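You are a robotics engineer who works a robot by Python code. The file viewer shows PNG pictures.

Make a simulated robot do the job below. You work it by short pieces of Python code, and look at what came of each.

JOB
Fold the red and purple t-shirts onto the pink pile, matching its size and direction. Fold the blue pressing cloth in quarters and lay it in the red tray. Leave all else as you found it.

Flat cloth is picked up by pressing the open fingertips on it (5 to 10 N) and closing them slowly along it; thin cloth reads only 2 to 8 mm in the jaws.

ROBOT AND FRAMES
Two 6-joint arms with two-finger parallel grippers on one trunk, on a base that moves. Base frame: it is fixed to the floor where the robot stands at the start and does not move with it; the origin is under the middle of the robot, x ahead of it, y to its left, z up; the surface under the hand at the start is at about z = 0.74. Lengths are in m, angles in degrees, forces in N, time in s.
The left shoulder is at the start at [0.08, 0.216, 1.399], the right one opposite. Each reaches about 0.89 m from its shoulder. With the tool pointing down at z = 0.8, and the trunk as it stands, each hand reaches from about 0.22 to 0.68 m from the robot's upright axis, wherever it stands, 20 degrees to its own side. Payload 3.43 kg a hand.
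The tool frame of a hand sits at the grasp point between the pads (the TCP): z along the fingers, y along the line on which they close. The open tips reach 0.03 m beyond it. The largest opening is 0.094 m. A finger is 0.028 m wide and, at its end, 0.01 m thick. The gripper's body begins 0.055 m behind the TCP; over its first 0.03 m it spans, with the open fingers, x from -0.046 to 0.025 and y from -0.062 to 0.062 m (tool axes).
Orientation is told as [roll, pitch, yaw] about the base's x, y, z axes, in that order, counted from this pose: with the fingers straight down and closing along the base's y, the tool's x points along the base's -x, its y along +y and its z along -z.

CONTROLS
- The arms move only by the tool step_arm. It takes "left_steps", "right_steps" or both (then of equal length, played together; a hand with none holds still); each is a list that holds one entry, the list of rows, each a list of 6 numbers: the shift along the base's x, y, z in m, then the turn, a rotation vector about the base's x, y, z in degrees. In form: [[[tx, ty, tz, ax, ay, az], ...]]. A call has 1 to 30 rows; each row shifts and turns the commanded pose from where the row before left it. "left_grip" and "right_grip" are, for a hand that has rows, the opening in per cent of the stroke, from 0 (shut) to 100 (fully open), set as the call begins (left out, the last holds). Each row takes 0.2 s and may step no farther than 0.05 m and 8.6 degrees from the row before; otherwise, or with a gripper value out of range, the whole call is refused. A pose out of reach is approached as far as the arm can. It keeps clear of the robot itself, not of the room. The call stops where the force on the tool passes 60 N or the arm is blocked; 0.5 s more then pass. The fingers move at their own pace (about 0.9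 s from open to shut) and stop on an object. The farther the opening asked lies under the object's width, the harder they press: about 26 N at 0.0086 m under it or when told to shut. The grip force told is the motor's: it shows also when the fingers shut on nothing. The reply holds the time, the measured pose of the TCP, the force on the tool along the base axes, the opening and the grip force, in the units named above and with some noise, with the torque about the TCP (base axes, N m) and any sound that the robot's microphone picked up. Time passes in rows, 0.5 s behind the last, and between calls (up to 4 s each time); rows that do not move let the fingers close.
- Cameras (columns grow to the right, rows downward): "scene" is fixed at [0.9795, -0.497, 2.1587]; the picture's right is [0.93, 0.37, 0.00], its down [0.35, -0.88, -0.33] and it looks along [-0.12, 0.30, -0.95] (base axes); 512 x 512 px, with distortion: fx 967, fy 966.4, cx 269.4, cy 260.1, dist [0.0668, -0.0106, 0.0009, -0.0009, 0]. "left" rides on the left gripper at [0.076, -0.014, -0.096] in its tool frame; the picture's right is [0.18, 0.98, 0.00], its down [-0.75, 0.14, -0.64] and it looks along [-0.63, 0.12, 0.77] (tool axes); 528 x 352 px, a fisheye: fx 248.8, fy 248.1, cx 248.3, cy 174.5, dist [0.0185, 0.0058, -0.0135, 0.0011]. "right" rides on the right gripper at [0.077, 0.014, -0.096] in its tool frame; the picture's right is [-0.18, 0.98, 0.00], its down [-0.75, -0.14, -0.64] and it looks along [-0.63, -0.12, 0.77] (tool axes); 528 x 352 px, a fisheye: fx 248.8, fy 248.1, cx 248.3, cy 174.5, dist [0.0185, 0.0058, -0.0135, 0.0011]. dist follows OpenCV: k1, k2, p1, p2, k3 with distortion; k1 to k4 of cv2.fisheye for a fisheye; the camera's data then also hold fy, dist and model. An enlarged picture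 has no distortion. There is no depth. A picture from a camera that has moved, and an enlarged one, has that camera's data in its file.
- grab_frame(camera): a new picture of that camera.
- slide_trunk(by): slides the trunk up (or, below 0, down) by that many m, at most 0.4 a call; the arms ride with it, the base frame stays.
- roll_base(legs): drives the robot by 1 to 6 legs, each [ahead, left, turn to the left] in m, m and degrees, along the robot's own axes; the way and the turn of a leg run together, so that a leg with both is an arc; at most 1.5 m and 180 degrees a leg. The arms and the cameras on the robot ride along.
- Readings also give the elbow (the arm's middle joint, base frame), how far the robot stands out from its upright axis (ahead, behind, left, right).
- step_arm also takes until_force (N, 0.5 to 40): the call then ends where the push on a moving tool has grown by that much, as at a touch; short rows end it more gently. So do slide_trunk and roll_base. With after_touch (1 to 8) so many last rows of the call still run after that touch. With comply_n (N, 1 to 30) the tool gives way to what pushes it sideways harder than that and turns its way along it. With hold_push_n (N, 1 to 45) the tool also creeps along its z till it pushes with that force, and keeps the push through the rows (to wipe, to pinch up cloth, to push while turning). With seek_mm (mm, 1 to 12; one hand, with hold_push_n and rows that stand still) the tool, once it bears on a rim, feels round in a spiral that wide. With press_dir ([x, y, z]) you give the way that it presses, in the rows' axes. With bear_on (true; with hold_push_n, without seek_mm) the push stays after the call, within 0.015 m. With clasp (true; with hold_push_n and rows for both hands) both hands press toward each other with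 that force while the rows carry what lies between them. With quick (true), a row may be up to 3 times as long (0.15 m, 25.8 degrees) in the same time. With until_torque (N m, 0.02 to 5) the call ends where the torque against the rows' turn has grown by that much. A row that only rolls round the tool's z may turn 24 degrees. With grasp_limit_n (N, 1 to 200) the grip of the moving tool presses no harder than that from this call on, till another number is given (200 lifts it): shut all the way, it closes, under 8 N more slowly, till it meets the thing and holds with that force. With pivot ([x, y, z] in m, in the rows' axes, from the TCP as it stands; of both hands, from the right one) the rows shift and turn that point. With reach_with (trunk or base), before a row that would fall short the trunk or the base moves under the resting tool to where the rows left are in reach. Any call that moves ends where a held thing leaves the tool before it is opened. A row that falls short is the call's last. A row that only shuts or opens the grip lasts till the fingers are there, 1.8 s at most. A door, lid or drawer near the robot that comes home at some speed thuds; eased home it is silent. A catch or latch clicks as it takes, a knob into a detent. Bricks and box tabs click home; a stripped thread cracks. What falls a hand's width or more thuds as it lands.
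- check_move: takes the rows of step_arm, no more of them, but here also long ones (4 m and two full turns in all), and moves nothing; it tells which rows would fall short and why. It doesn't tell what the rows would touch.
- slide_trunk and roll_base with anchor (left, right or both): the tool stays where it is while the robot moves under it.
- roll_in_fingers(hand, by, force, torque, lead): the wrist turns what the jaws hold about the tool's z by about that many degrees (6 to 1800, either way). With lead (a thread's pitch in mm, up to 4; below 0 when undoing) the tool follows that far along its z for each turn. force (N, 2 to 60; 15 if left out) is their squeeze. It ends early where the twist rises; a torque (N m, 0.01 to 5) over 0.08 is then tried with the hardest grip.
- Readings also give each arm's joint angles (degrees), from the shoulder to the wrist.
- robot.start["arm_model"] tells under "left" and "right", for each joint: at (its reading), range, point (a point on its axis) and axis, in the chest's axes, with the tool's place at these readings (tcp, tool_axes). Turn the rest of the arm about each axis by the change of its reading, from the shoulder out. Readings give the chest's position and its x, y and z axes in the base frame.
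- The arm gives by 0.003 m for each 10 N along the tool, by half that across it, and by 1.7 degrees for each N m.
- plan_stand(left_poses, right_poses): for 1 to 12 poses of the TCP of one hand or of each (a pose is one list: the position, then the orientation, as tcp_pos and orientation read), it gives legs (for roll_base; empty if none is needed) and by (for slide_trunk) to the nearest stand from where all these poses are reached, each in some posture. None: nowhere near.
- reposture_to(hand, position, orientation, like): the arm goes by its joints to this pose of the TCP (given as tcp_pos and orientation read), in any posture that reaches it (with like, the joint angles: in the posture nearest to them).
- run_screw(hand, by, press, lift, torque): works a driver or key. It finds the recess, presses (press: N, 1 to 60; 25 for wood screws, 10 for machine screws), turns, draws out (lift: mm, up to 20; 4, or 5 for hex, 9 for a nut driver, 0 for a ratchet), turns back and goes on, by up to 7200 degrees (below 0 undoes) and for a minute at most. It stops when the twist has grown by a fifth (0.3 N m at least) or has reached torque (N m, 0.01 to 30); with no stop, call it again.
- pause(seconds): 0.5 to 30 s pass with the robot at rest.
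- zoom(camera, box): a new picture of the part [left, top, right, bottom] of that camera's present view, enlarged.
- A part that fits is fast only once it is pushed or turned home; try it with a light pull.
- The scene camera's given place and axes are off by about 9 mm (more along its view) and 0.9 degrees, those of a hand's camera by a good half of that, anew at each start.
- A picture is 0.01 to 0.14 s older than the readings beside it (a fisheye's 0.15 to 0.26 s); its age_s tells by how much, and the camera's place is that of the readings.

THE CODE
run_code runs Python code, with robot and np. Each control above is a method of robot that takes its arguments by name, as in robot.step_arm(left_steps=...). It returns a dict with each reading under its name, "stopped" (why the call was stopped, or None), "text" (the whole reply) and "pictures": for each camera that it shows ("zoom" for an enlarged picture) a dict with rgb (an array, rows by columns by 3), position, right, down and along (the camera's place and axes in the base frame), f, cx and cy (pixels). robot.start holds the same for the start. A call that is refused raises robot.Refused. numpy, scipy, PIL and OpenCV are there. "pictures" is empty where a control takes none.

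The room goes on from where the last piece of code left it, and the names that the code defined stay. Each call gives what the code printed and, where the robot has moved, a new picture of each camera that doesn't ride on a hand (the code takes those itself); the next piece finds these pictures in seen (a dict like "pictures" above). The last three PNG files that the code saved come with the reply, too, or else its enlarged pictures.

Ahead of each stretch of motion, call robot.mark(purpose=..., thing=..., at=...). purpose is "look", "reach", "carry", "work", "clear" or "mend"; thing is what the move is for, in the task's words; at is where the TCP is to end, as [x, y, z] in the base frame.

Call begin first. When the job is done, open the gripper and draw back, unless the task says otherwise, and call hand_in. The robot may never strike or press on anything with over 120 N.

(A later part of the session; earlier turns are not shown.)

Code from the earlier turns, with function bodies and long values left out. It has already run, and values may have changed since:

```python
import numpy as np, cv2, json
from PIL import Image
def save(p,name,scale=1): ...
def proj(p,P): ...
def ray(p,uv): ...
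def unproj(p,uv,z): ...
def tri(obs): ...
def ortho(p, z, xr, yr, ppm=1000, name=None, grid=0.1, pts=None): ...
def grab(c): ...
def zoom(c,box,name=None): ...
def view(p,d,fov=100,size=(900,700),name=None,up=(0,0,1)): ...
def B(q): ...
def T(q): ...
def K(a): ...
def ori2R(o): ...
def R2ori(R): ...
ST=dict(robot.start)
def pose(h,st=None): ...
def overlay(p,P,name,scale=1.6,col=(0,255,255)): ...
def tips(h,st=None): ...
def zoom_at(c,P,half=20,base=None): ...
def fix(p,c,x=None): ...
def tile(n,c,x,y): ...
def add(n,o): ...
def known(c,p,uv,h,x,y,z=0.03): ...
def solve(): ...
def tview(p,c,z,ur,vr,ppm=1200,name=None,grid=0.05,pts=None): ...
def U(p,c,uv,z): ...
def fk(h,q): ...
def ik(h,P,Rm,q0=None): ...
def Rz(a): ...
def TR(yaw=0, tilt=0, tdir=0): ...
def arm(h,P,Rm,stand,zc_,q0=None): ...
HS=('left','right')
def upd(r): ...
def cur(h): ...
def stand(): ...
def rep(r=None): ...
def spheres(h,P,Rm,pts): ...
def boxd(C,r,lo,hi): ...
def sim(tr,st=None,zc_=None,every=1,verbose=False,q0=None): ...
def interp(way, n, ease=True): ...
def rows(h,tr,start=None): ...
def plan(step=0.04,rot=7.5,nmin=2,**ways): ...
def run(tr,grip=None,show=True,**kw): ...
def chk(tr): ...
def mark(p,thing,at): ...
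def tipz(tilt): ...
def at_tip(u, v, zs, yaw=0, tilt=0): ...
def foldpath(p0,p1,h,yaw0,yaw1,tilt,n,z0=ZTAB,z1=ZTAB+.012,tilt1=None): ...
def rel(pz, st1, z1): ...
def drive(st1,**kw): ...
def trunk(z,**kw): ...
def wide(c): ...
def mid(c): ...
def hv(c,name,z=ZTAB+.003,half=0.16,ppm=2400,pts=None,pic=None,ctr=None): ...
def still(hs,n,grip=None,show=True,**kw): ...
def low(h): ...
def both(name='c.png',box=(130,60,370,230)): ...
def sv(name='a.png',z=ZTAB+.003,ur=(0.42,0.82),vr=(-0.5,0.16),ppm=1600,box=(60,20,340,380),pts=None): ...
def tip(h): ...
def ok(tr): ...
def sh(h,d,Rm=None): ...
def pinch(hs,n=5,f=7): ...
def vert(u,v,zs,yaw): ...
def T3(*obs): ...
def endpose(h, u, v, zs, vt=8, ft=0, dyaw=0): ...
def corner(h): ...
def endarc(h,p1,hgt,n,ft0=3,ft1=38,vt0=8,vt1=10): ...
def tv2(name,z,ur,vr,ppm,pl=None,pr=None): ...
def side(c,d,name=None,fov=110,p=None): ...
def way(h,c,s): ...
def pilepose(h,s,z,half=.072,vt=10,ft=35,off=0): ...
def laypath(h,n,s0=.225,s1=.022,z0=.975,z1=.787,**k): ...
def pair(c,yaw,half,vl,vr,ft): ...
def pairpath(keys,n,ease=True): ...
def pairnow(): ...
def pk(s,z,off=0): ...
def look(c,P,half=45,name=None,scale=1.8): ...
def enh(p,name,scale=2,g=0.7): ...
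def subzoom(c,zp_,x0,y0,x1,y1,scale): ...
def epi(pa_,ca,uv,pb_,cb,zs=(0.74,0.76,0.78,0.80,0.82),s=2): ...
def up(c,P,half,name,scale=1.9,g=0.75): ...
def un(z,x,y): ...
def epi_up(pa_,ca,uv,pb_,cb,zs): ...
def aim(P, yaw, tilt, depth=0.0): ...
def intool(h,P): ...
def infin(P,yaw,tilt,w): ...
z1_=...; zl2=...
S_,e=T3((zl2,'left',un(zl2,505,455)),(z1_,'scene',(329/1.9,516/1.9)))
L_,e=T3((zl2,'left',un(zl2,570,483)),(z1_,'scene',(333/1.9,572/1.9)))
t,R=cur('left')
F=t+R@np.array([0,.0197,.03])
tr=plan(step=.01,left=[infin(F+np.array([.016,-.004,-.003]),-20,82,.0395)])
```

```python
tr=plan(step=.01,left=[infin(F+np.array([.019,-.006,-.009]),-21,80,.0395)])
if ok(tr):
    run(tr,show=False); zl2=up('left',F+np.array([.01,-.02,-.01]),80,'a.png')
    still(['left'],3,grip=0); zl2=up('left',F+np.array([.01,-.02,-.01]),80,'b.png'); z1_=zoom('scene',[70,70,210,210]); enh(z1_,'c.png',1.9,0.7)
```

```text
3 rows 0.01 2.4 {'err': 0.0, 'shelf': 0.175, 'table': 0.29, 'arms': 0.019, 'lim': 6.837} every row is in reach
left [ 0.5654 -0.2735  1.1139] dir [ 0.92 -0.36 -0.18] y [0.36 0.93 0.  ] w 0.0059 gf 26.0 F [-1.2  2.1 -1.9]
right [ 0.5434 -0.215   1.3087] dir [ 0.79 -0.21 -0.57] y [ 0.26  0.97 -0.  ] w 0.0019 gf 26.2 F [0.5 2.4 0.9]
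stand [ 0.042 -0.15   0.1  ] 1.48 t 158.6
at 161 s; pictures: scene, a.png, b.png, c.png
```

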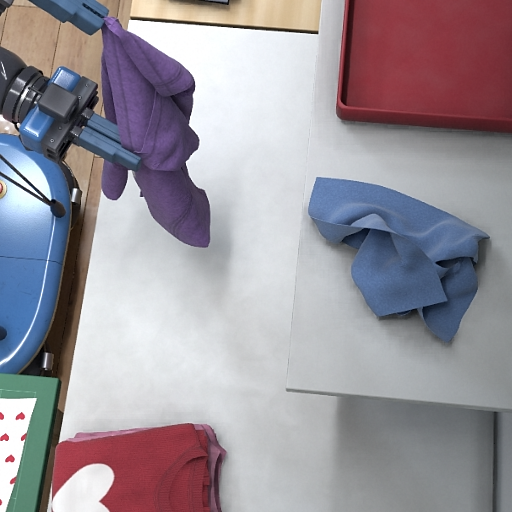

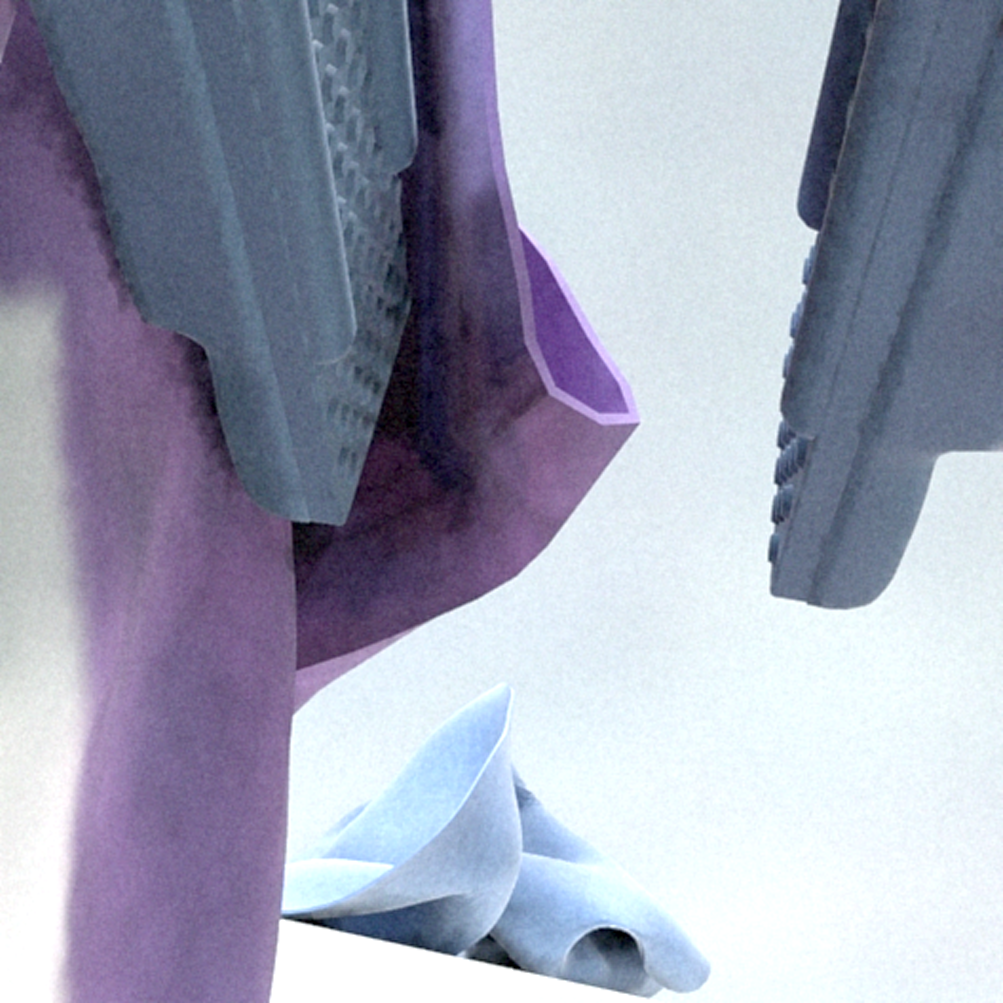

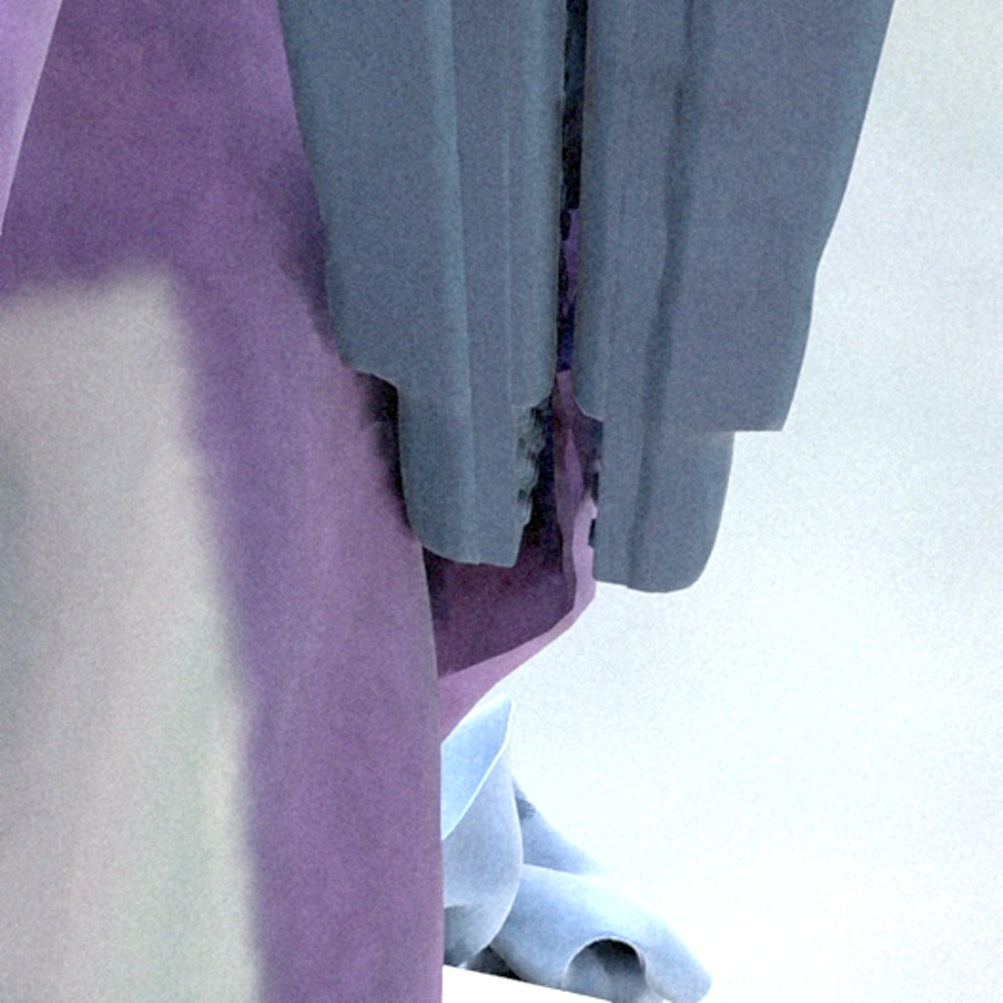

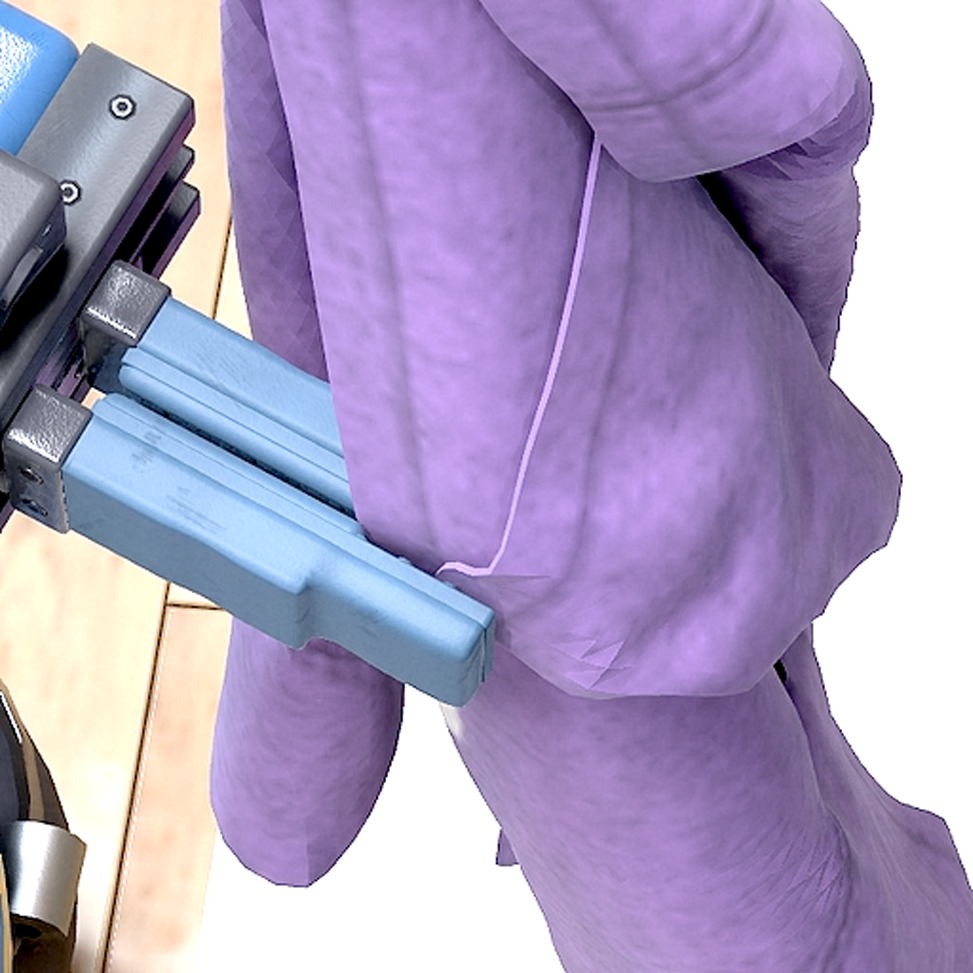

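```python
print(tip('left'),tip('right'))
tr=plan(step=.03,rot=7,left=[at_tip(.55,-.245,1.12,-40,72),at_tip(.52,-.16,1.17,-60,58),at_tip(.54,-.11,1.27,-75,42),at_tip(.57,-.11,1.33,-80,35)],right=[at_tip(.59,-.23,1.27,5,55),at_tip(.60,-.25,1.27,25,55),at_tip(.59,-.265,1.27,35,55)])
d=[np.linalg.norm(a[0]+a[1][:,2]*.03-b[0]-b[1][:,2]*.03) for a,b in zip(tr['left'],tr['right'])]; print(np.round(d,3))
sim(tr,every=3,verbose=True)
if ok(tr) and max(d)<.19:
    mark('work','purple t-shirt',tr['left'][-1][0]); run(tr)
    z1_=zoom('scene',[50,0,290,260]); enh(z1_,'a.png',1.9,0.7); save(wide('right'),'b.png',1.8); save(wide('left'),'c.png',1.8)
```

```text
[ 0.59069695 -0.28326521  1.09520674] [ 0.55967783 -0.21944415  1.28046381]
[0.187 0.177 0.166 0.156 0.147 0.142 0.142 0.142 0.14  0.14  0.141 0.143 0.144 0.146 0.149 0.153]
0 l q[-44   0 104 -38 -33  37] e0.000 sh0.181 tb0.299 r q[ -36   20  136  -40 -107   19] e0.000 sh0.298 tb0.401 arms 0.022
3 l q[-33  -5 119  11 -42 -11] e0.000 sh0.204 tb0.337 r q[ -30   18  137  -29 -104   14] e0.000 sh0.289 tb0.389 arms 0.043
6 l q[-15  -2 130  36 -77 -32] e0.000 sh0.230 tb0.399 r q[ -22   17  138  -13 -101    7] e0.000 sh0.277 tb0.378 arms 0.065
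9 l q[  -6   15  130   45 -109  -32] e0.000 sh0.256 tb0.399 r q[ -13   17  138    4 -100   -2] e0.000 sh0.266 tb0.371 arms 0.070
12 l q[  -4   27  125   51 -115  -33] e0.041 sh0.287 tb0.404 r q[  -4   17  137   19 -101  -10] e0.000 sh0.260 tb0.366 arms 0.081
15 l q[  -4   35  119   53 -115  -33] e0.067 sh0.309 tb0.423 r q[   1   18  137   30 -103  -15] e0.000 sh0.262 tb0.363 arms 0.094
16 rows 0.029 6.5 {'err': 0.067, 'shelf': 0.181, 'table': 0.299, 'arms': 0.022, 'lim': 0.0} left hand would fall short: row 11, 12, 13, 14, 15, 16 (row 11: joint 5 at its end (1 is at the shoulder); short by 0.007 m and 1.0 degrees; no clear posture reaches the last pose from here; it does with the base -0.141 m ahead and 0.141 to the left; it does with the tool turned by [-11.0, -25.0, 12.0] degrees about the base axes; with reach_with the robot looks for a place from which the rows are
at 162 s; pictures: scene
```

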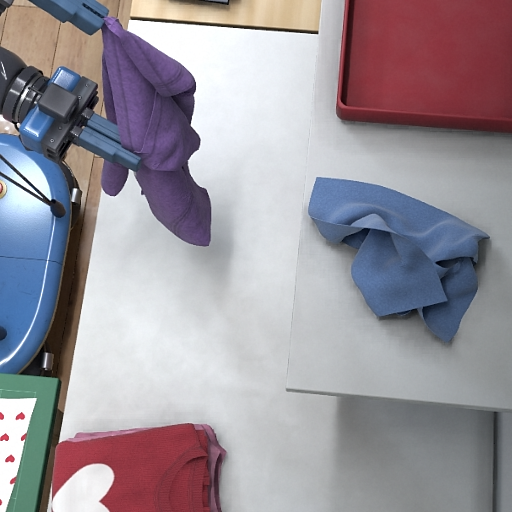

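```python
tr=plan(step=.03,rot=7,left=[at_tip(.55,-.245,1.12,-40,72),at_tip(.52,-.16,1.17,-55,62),at_tip(.55,-.12,1.26,-60,58),at_tip(.59,-.12,1.33,-60,60)],right=[at_tip(.59,-.23,1.27,5,55),at_tip(.60,-.25,1.27,25,55),at_tip(.59,-.275,1.27,35,55)])
d=[np.linalg.norm(a[0]+a[1][:,2]*.03-b[0]-b[1][:,2]*.03) for a,b in zip(tr['left'],tr['right'])]; print(np.round(d,3))
if ok(tr) and max(d)<.19:
    mark('work','purple t-shirt',tr['left'][-1][0]); run(tr)
    z1_=zoom('scene',[50,0,290,260]); enh(z1_,'a.png',1.9,0.7); save(wide('right'),'b.png',1.8); save(wide('left'),'c.png',1.8)
```

```text
[0.187 0.177 0.166 0.156 0.147 0.142 0.142 0.142 0.138 0.133 0.131 0.131 0.133 0.14  0.148 0.157]
16 rows 0.029 6.2 {'err': 0.0, 'shelf': 0.181, 'table': 0.299, 'arms': 0.022, 'lim': 7.728} every row is in reach
left [ 0.5797 -0.1039  1.3567] dir [ 0.44 -0.75 -0.5 ] y [0.86 0.5  0.  ] w 0.0057 gf 26.4 F [-1.9  0.4 -2.1]
right [ 0.5767 -0.2847  1.2986] dir [ 0.67  0.47 -0.57] y [-0.57  0.82  0.  ] w 0.0019 gf 26.1 F [0.8 2.5 0.2]
stand [ 0.042 -0.15   0.1  ] 1.48 t 166.2
at 168 s; pictures: scene, a.png, b.png, c.png
```

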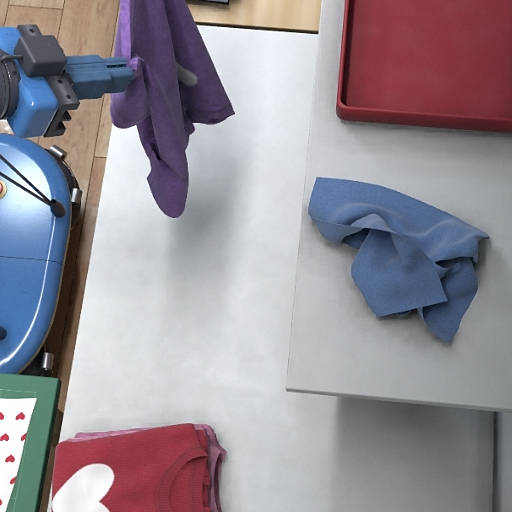

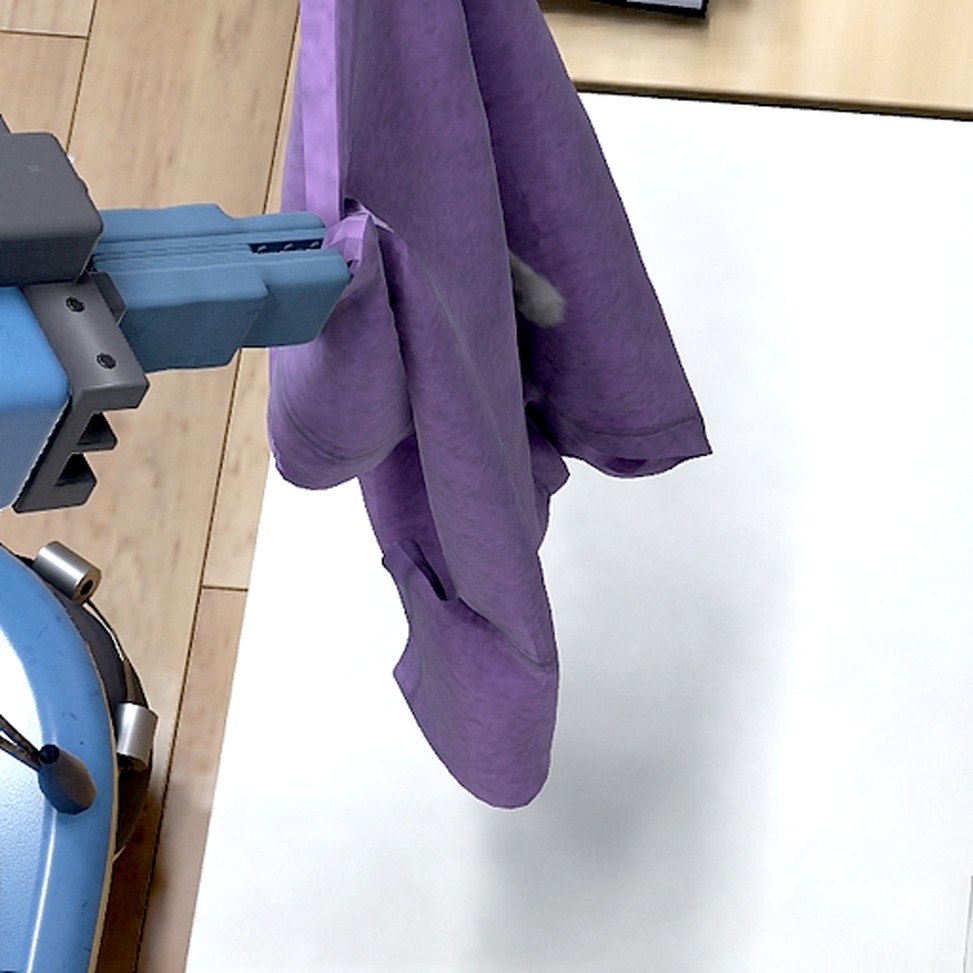

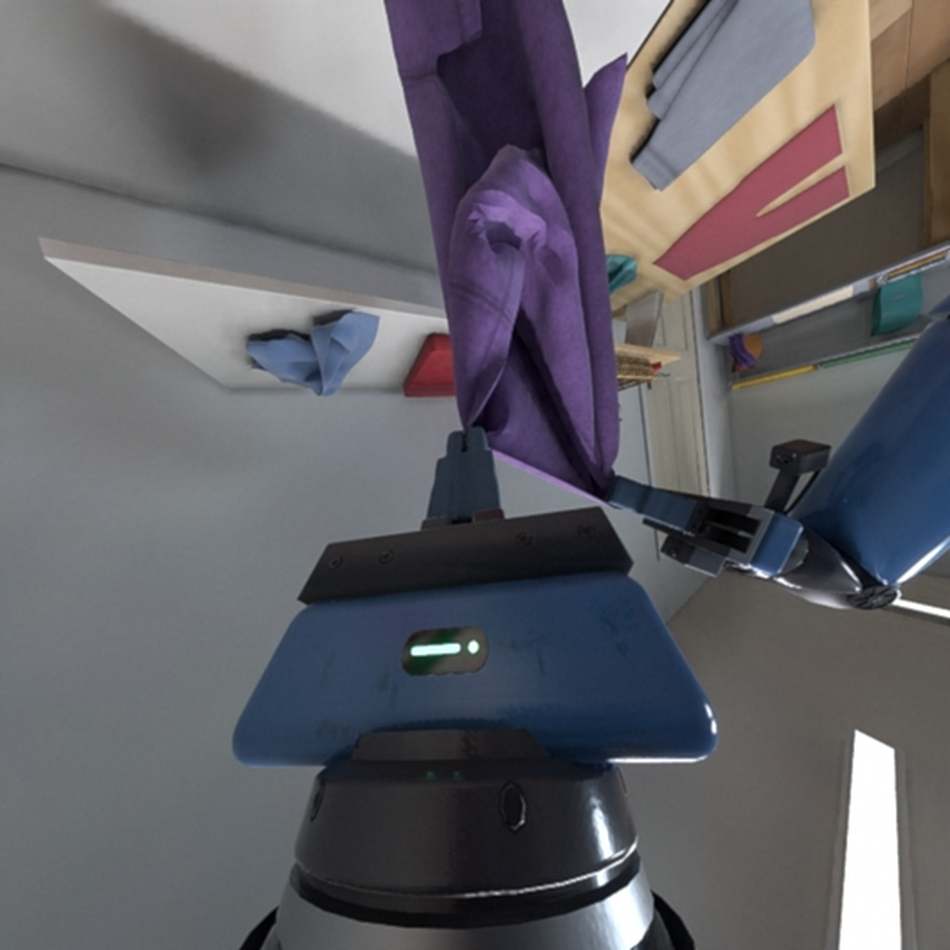

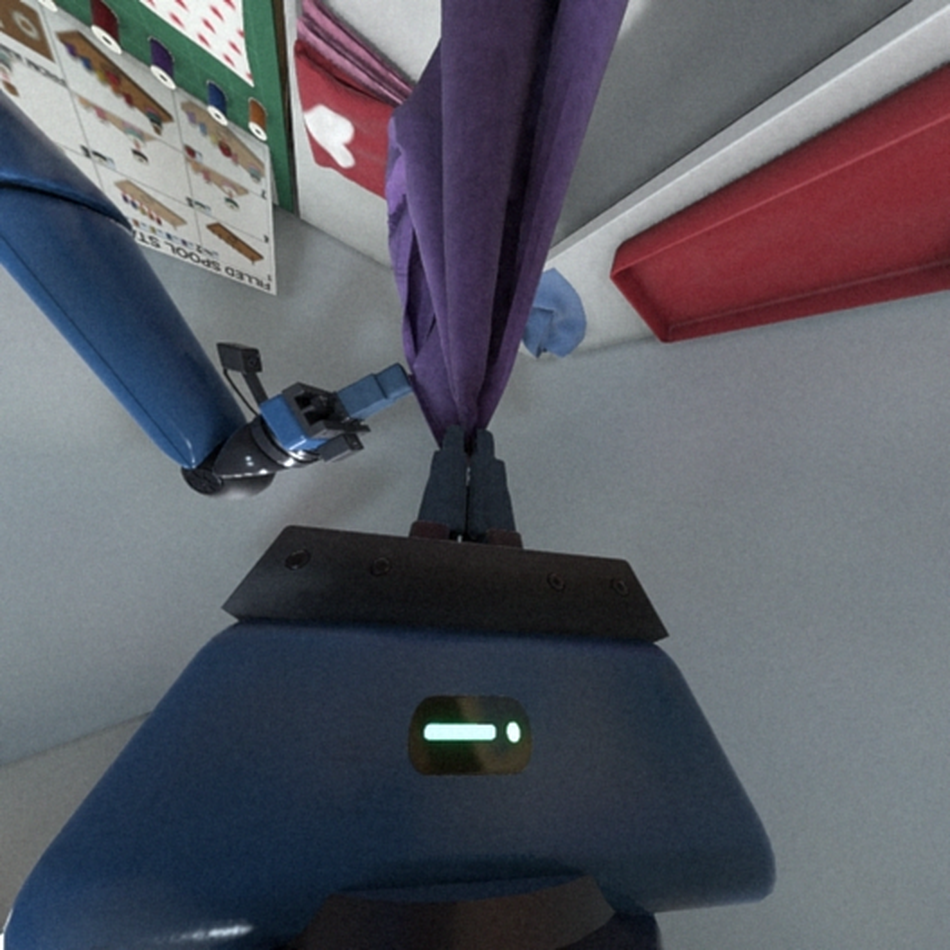

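```python
mark('reach','purple t-shirt',(.56,-.2,1.05))
still(['right'],2,grip=45,show=False)
tr=plan(step=.035,right=[at_tip(.56,-.31,1.27,38,56),at_tip(.53,-.31,1.12,50,62)])
if ok(tr):
    run(tr); upd(robot.pause(seconds=1.5))
    z1_=zoom('scene',[50,0,290,260]); enh(z1_,'a.png',1.9,0.7); save(wide('right'),'b.png',1.8); zr_=up('right',(.59,-.14,1.05),130,'c.png')
```

```text
9 rows 0.033 2.4 {'err': 0.0, 'shelf': 0.214, 'table': 0.333, 'arms': 0.092, 'lim': 6.5} every row is in reach
left [ 0.58   -0.1035  1.3572] dir [ 0.44 -0.75 -0.5 ] y [0.86 0.5  0.  ] w 0.0057 gf 26.1 F [-1.   1.2 -1.5]
right [ 0.5174 -0.3249  1.1455] dir [ 0.57  0.68 -0.47] y [-0.76  0.64  0.  ] w 0.042 gf 0.0 F [0.4 3.  0.4]
stand [ 0.042 -0.15   0.1  ] 1.48 t 172.7
at 177 s; pictures: scene, a.png, b.png, c.png
```

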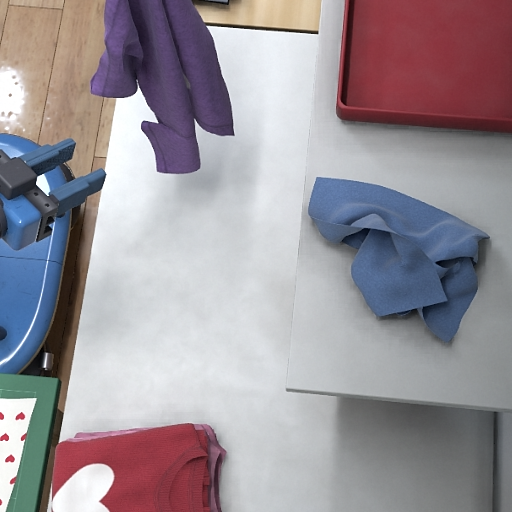

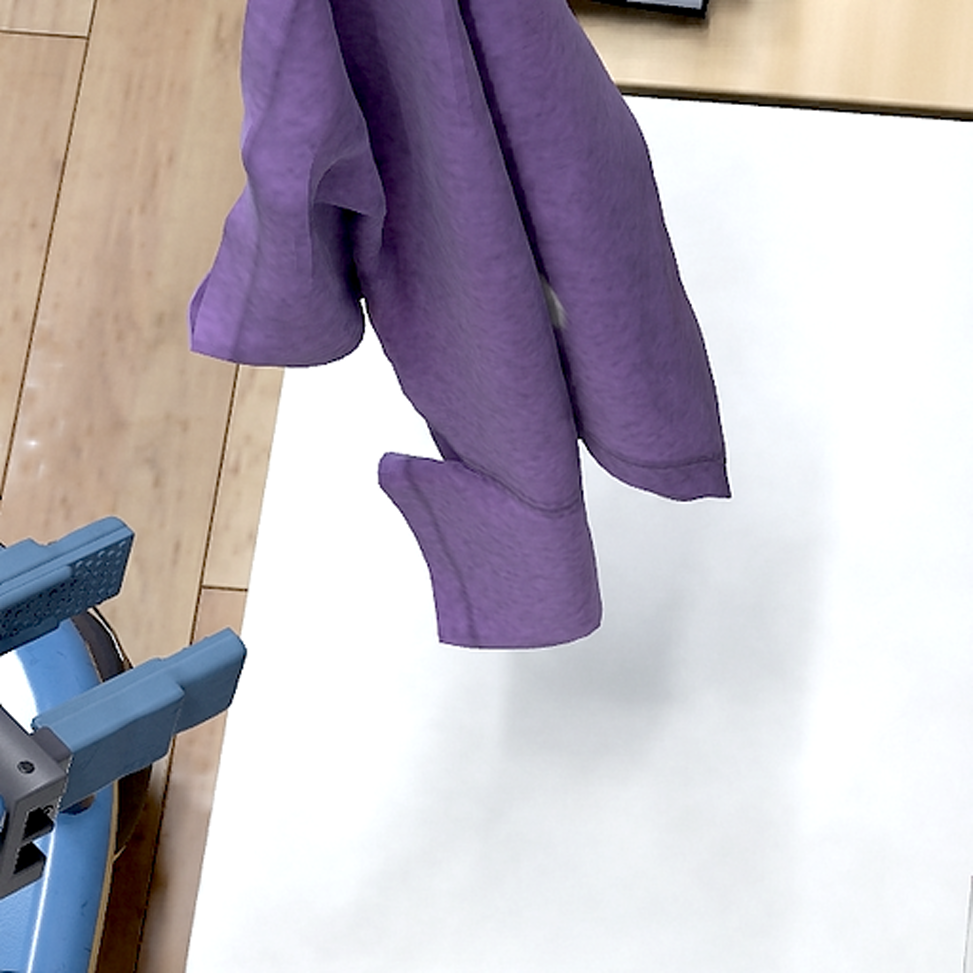

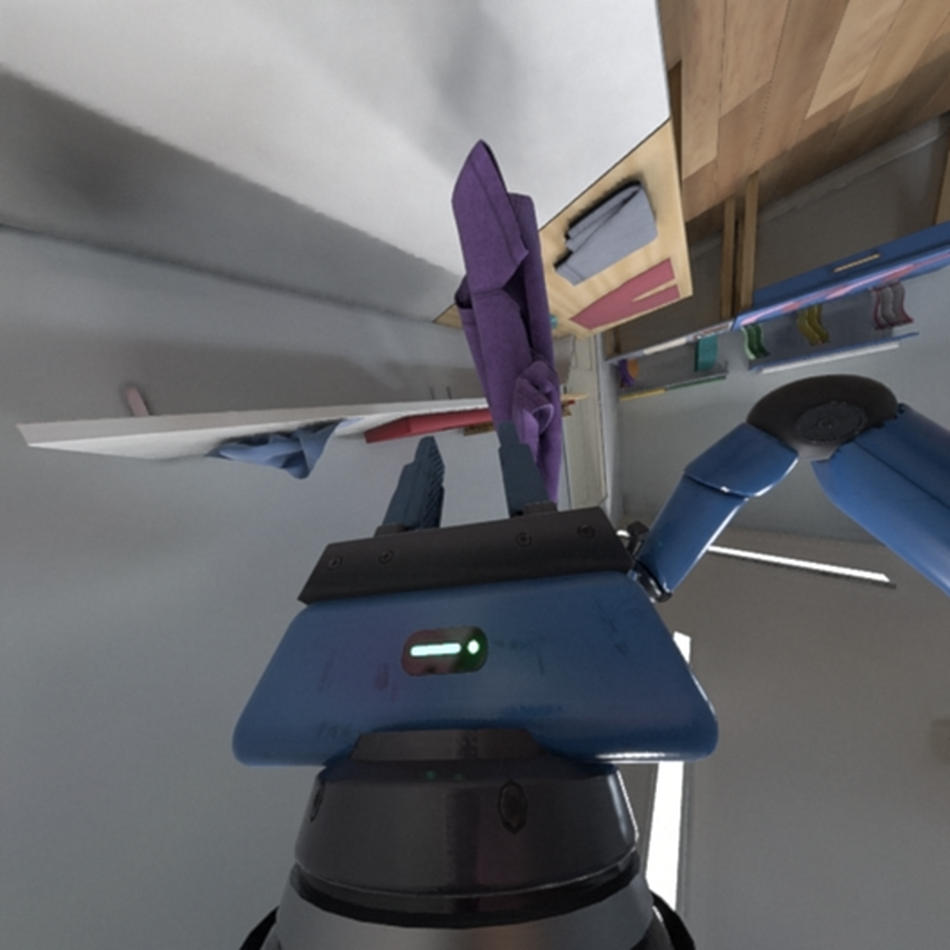

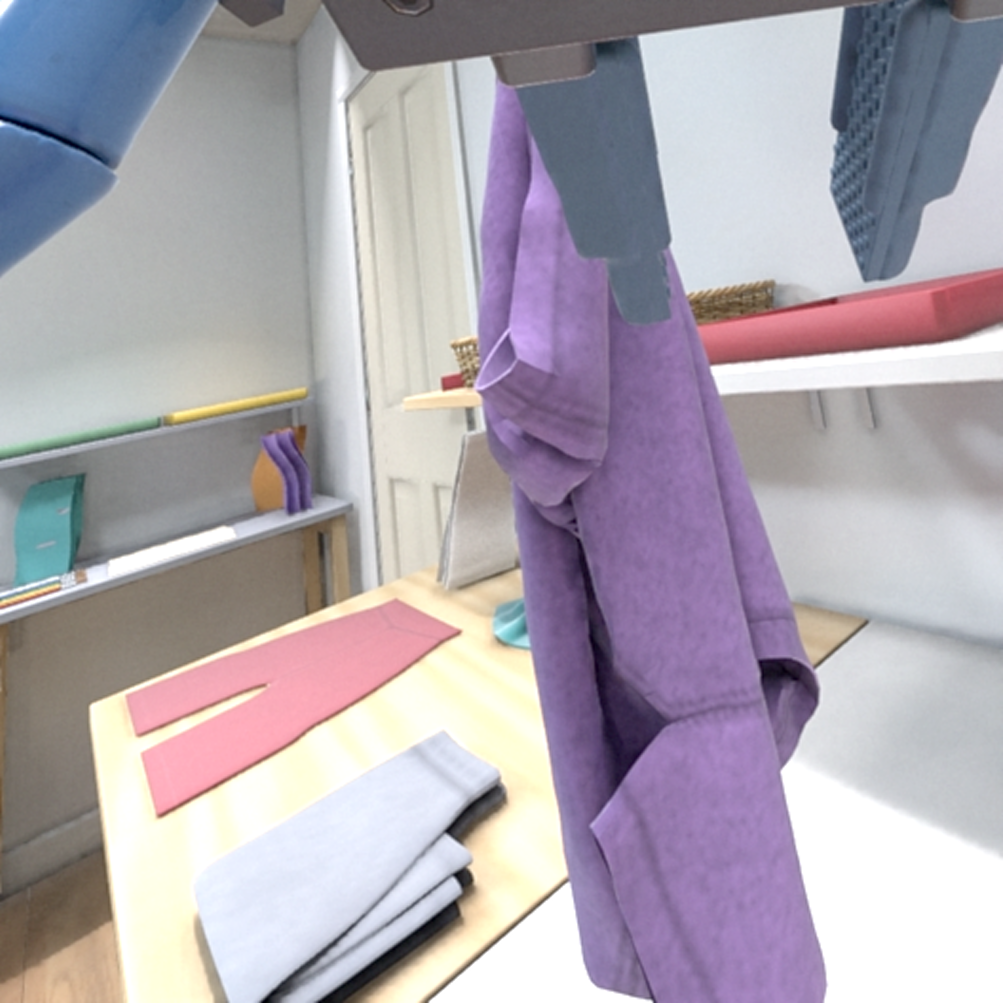

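```python
z1_=zoom('scene',[80,40,150,110]); enh(z1_,'a.png',1.9,0.7)
zr2=up('right',(.54,-.17,1.085),45,'b.png')
print(T3((zr_,'right',un(zr_,480,389)),(zs_:=zoom('scene',[50,0,290,260]),'scene',(195/1.9,303/1.9))))
print(T3((zr_,'right',un(zr_,516,362)),(zs_,'scene',(192/1.9,350/1.9))))
print(T3((zr_,'right',un(zr_,606,440)),(zs_,'scene',(355/1.9,345/1.9))))
```

```text
(array([ 0.5186, -0.1863,  1.1072]), array([0.0012, 0.0012]))
(array([ 0.522 , -0.2066,  1.1138]), array([0.001, 0.001]))
(array([ 0.5656, -0.1816,  1.0786]), array([0.0011, 0.0011]))
at 177 s; pictures: a.png, b.png
```

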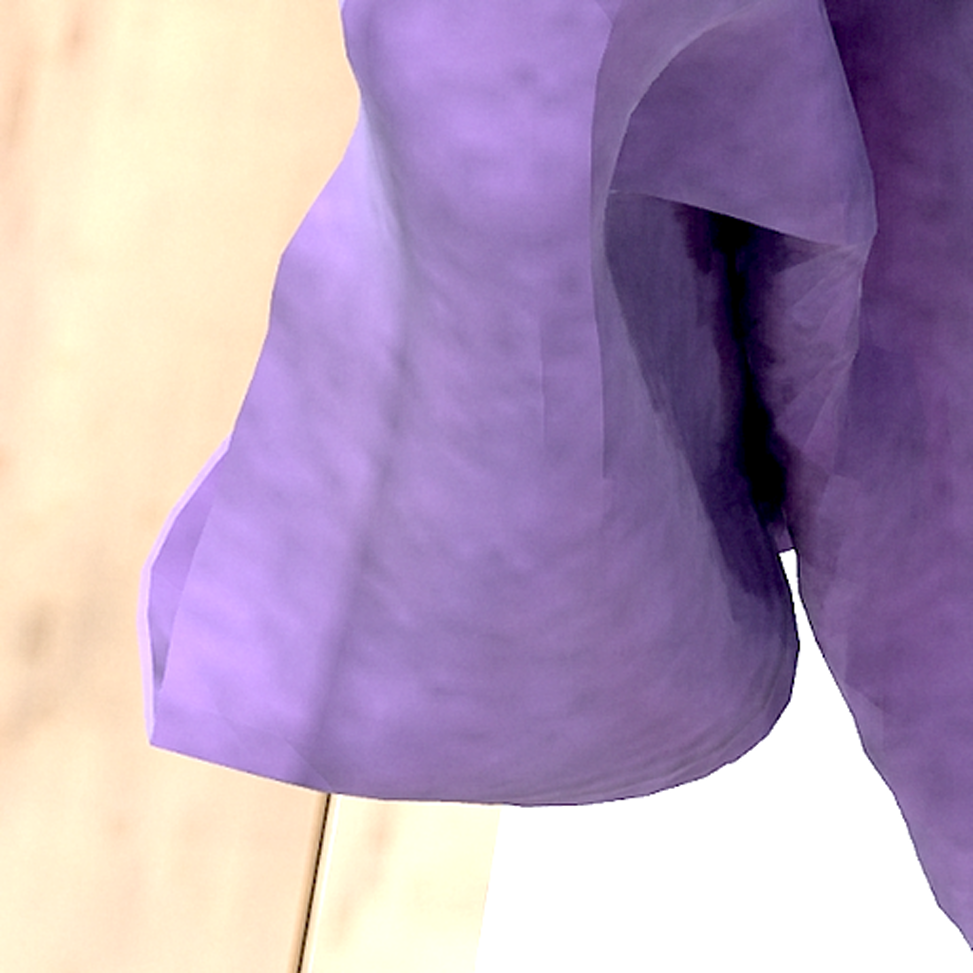

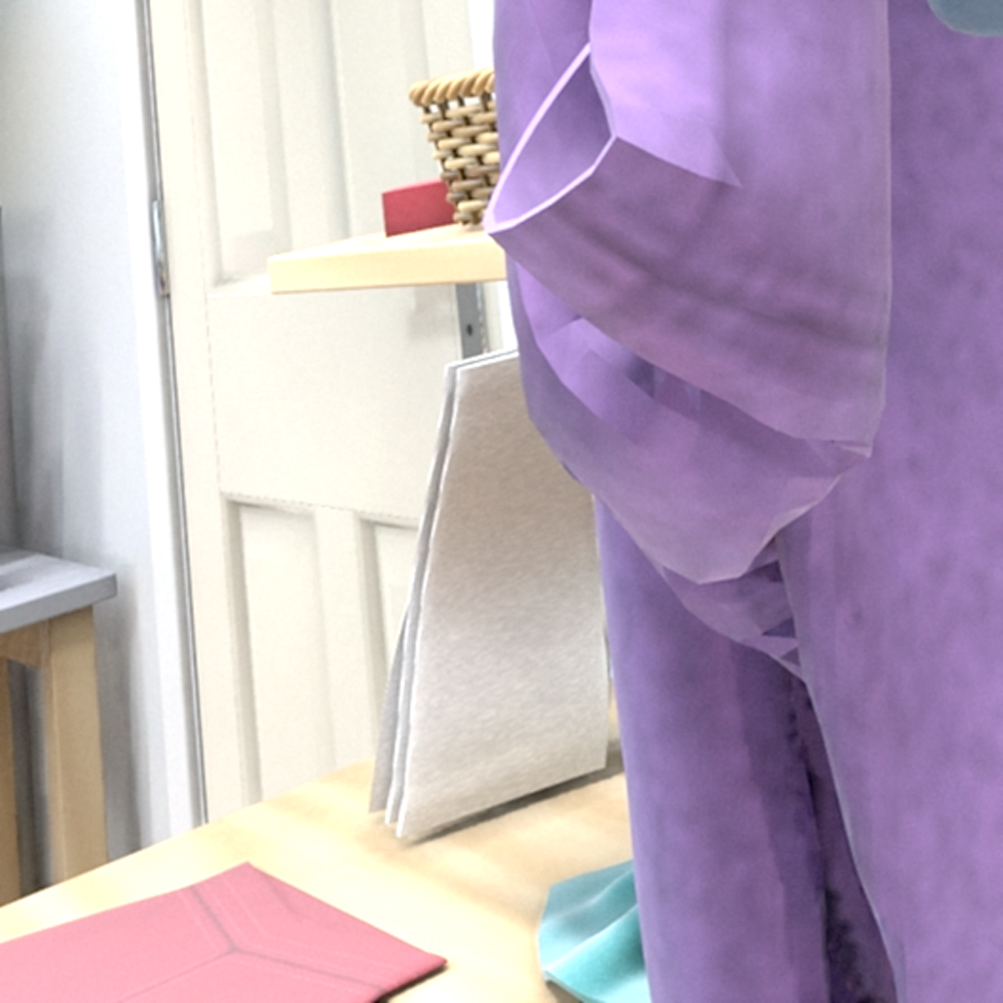

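```python
Pa=np.array([.5245,-.196,1.118])
tr=plan(step=.03,right=[aim(Pa+np.array([0,-.025,0]),28,62,-.05),aim(Pa,15,62,-.015),aim(Pa,15,62,.028)])
if ok(tr):
    mark('reach','purple t-shirt',tr['right'][-1][0]); run(tr,grip=48); zr2=up('right',Pa,90,'b.png'); z1_=zoom('scene',[50,20,170,140]); enh(z1_,'a.png',1.9,0.7)
```

```text
9 rows 0.029 6.2 {'err': 0.0, 'shelf': 0.223, 'table': 0.332, 'arms': 0.143, 'lim': 4.805} every row is in reach
left [ 0.5805 -0.1037  1.357 ] dir [ 0.44 -0.75 -0.5 ] y [ 0.86  0.5  -0.  ] w 0.0057 gf 26.2 F [-1.1  1.8 -0.9]
right [ 0.5237 -0.1972  1.1191] dir [ 0.85  0.23 -0.47] y [-0.26  0.96 -0.  ] w 0.0449 gf 0.1 F [0.3 1.7 1.5]
stand [ 0.043 -0.15   0.1  ] 1.48 t 179.2
at 181 s; pictures: scene, b.png, a.png
```

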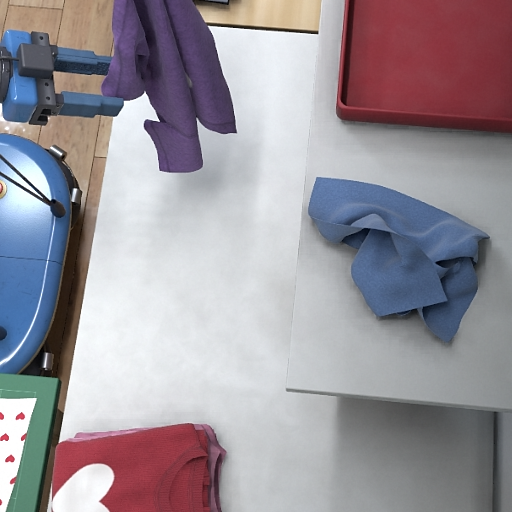

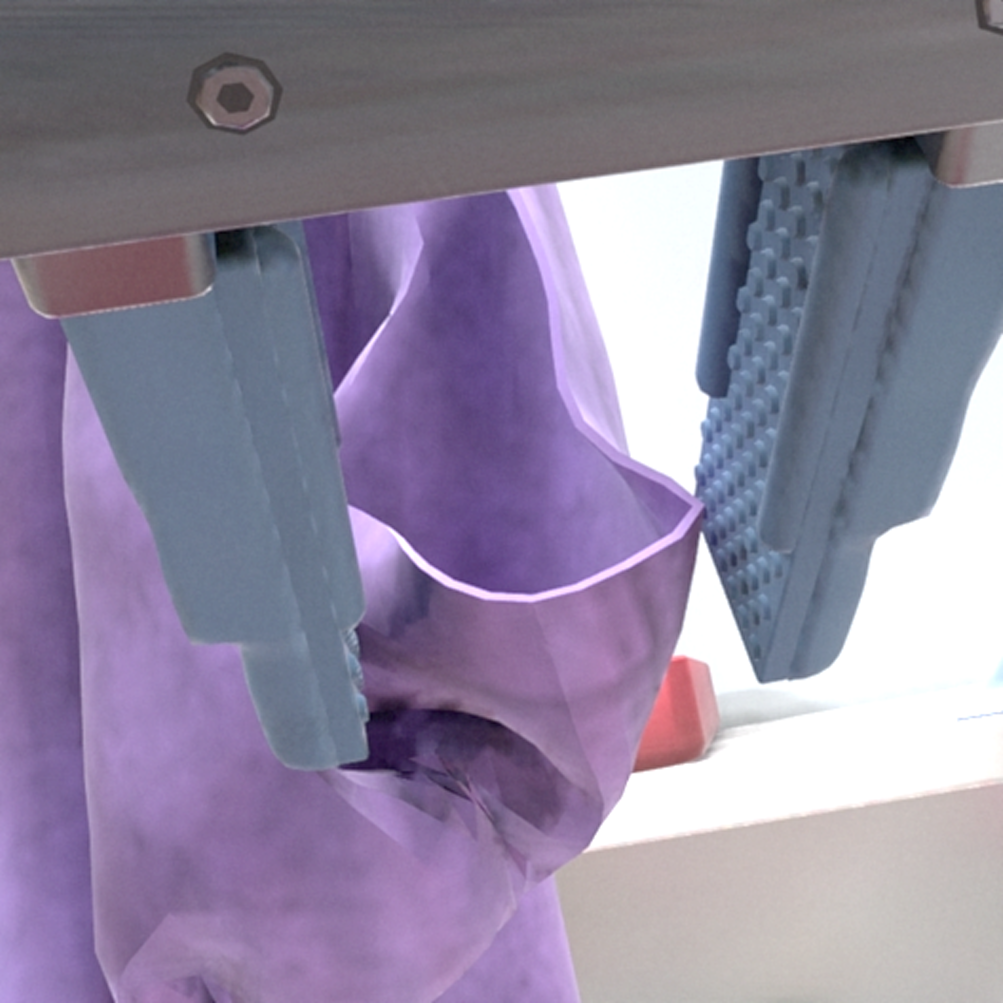

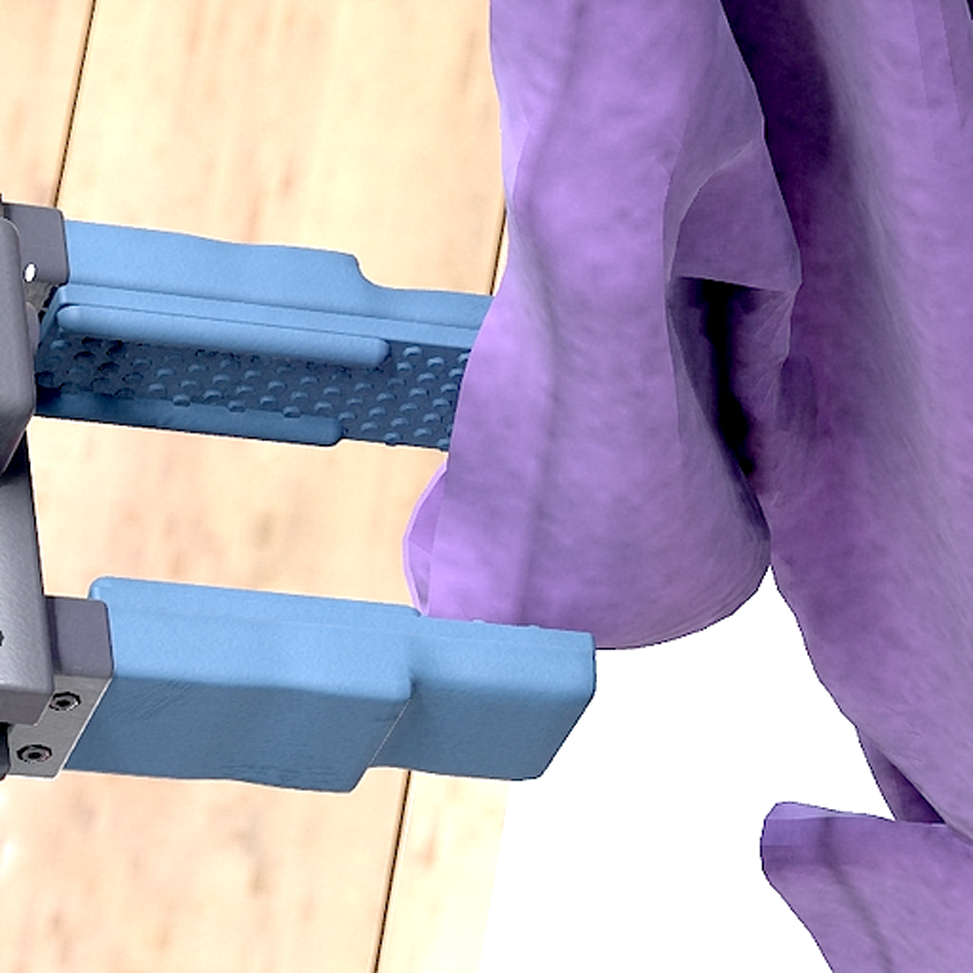

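```python
run({'right':[sh('right',cur('right')[1][:,2]*.004)]},show=False)
still(['right'],3,grip=0); zr2=up('right',Pa,70,'c.png')
print(tip('left'),tip('right'),np.linalg.norm(tip('left')-tip('right')))
def gp(h): t,R=cur(h); return t+R[:,2]*.018
def gpose(P,yaw,tilt): Rm=TR(yaw,tilt,yaw); return np.array(P)-Rm[:,2]*.018,Rm
print(gp('left'),gp('right'),np.linalg.norm(gp('left')-gp('right')))
tr=plan(step=.03,rot=7,left=[gpose((.58,-.07,1.30),-62,52),gpose((.56,-.03,1.24),-70,42)],right=[gpose((.54,-.25,1.15),40,52),gpose((.56,-.29,1.24),70,42)])
d=[np.linalg.norm(a[0]+a[1][:,2]*.018-b[0]-b[1][:,2]*.018) for a,b in zip(tr['left'],tr['right'])]; print(np.round(d,3))
if ST['right_width']>.001 and ok(tr):
    mark('work','purple t-shirt',tr['left'][-1][0]); run(tr); upd(robot.pause(seconds=1)); rep()
    z1_=zoom('scene',[50,0,290,260]); enh(z1_,'a.png',1.9,0.7); Image.fromarray(np.hstack([wide(h)['rgb'][::-1,::-1] for h in HS])).save('b.png')
```

```text
left [ 0.58   -0.1036  1.3572] dir [ 0.44 -0.75 -0.5 ] y [0.86 0.5  0.  ] w 0.0057 gf 25.8 F [-1.4  2.1 -0.5]
right [ 0.5264 -0.196   1.117 ] dir [ 0.85  0.23 -0.47] y [-0.26  0.96 -0.  ] w 0.0025 gf 26.2 F [1.5 1.  0.9]
stand [ 0.042 -0.15   0.1  ] 1.48 t 184.5
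[ 0.58974316 -0.12027854  1.33054226] [ 0.54587026 -0.19082999  1.0909964 ] 0.2535439911359689
[ 0.58788994 -0.11710714  1.34822722] [ 0.54174731 -0.19189416  1.10854972] 0.255279347962124
[0.252 0.247 0.243 0.24  0.238 0.237 0.238 0.242 0.248 0.254 0.26 ]
11 rows 0.02 6.6 {'err': 0.026, 'shelf': 0.212, 'table': 0.333, 'arms': 0.141, 'lim': 0.0} left hand would fall short: row 7, 8, 9, 10 (row 7: joint 5 at its end (1 is at the shoulder); short by 0.005 m and 1.0 degrees; no clear posture reaches the last pose from here; it does with the base -0.071 m ahead and 0.071 to the left; it does with the tool turned by [7.0, -9.0, 10.0] degrees about the base axes; with reach_with the robot looks for a place from which the rows are in reach)
righ
at 186 s; pictures: scene, c.png
```

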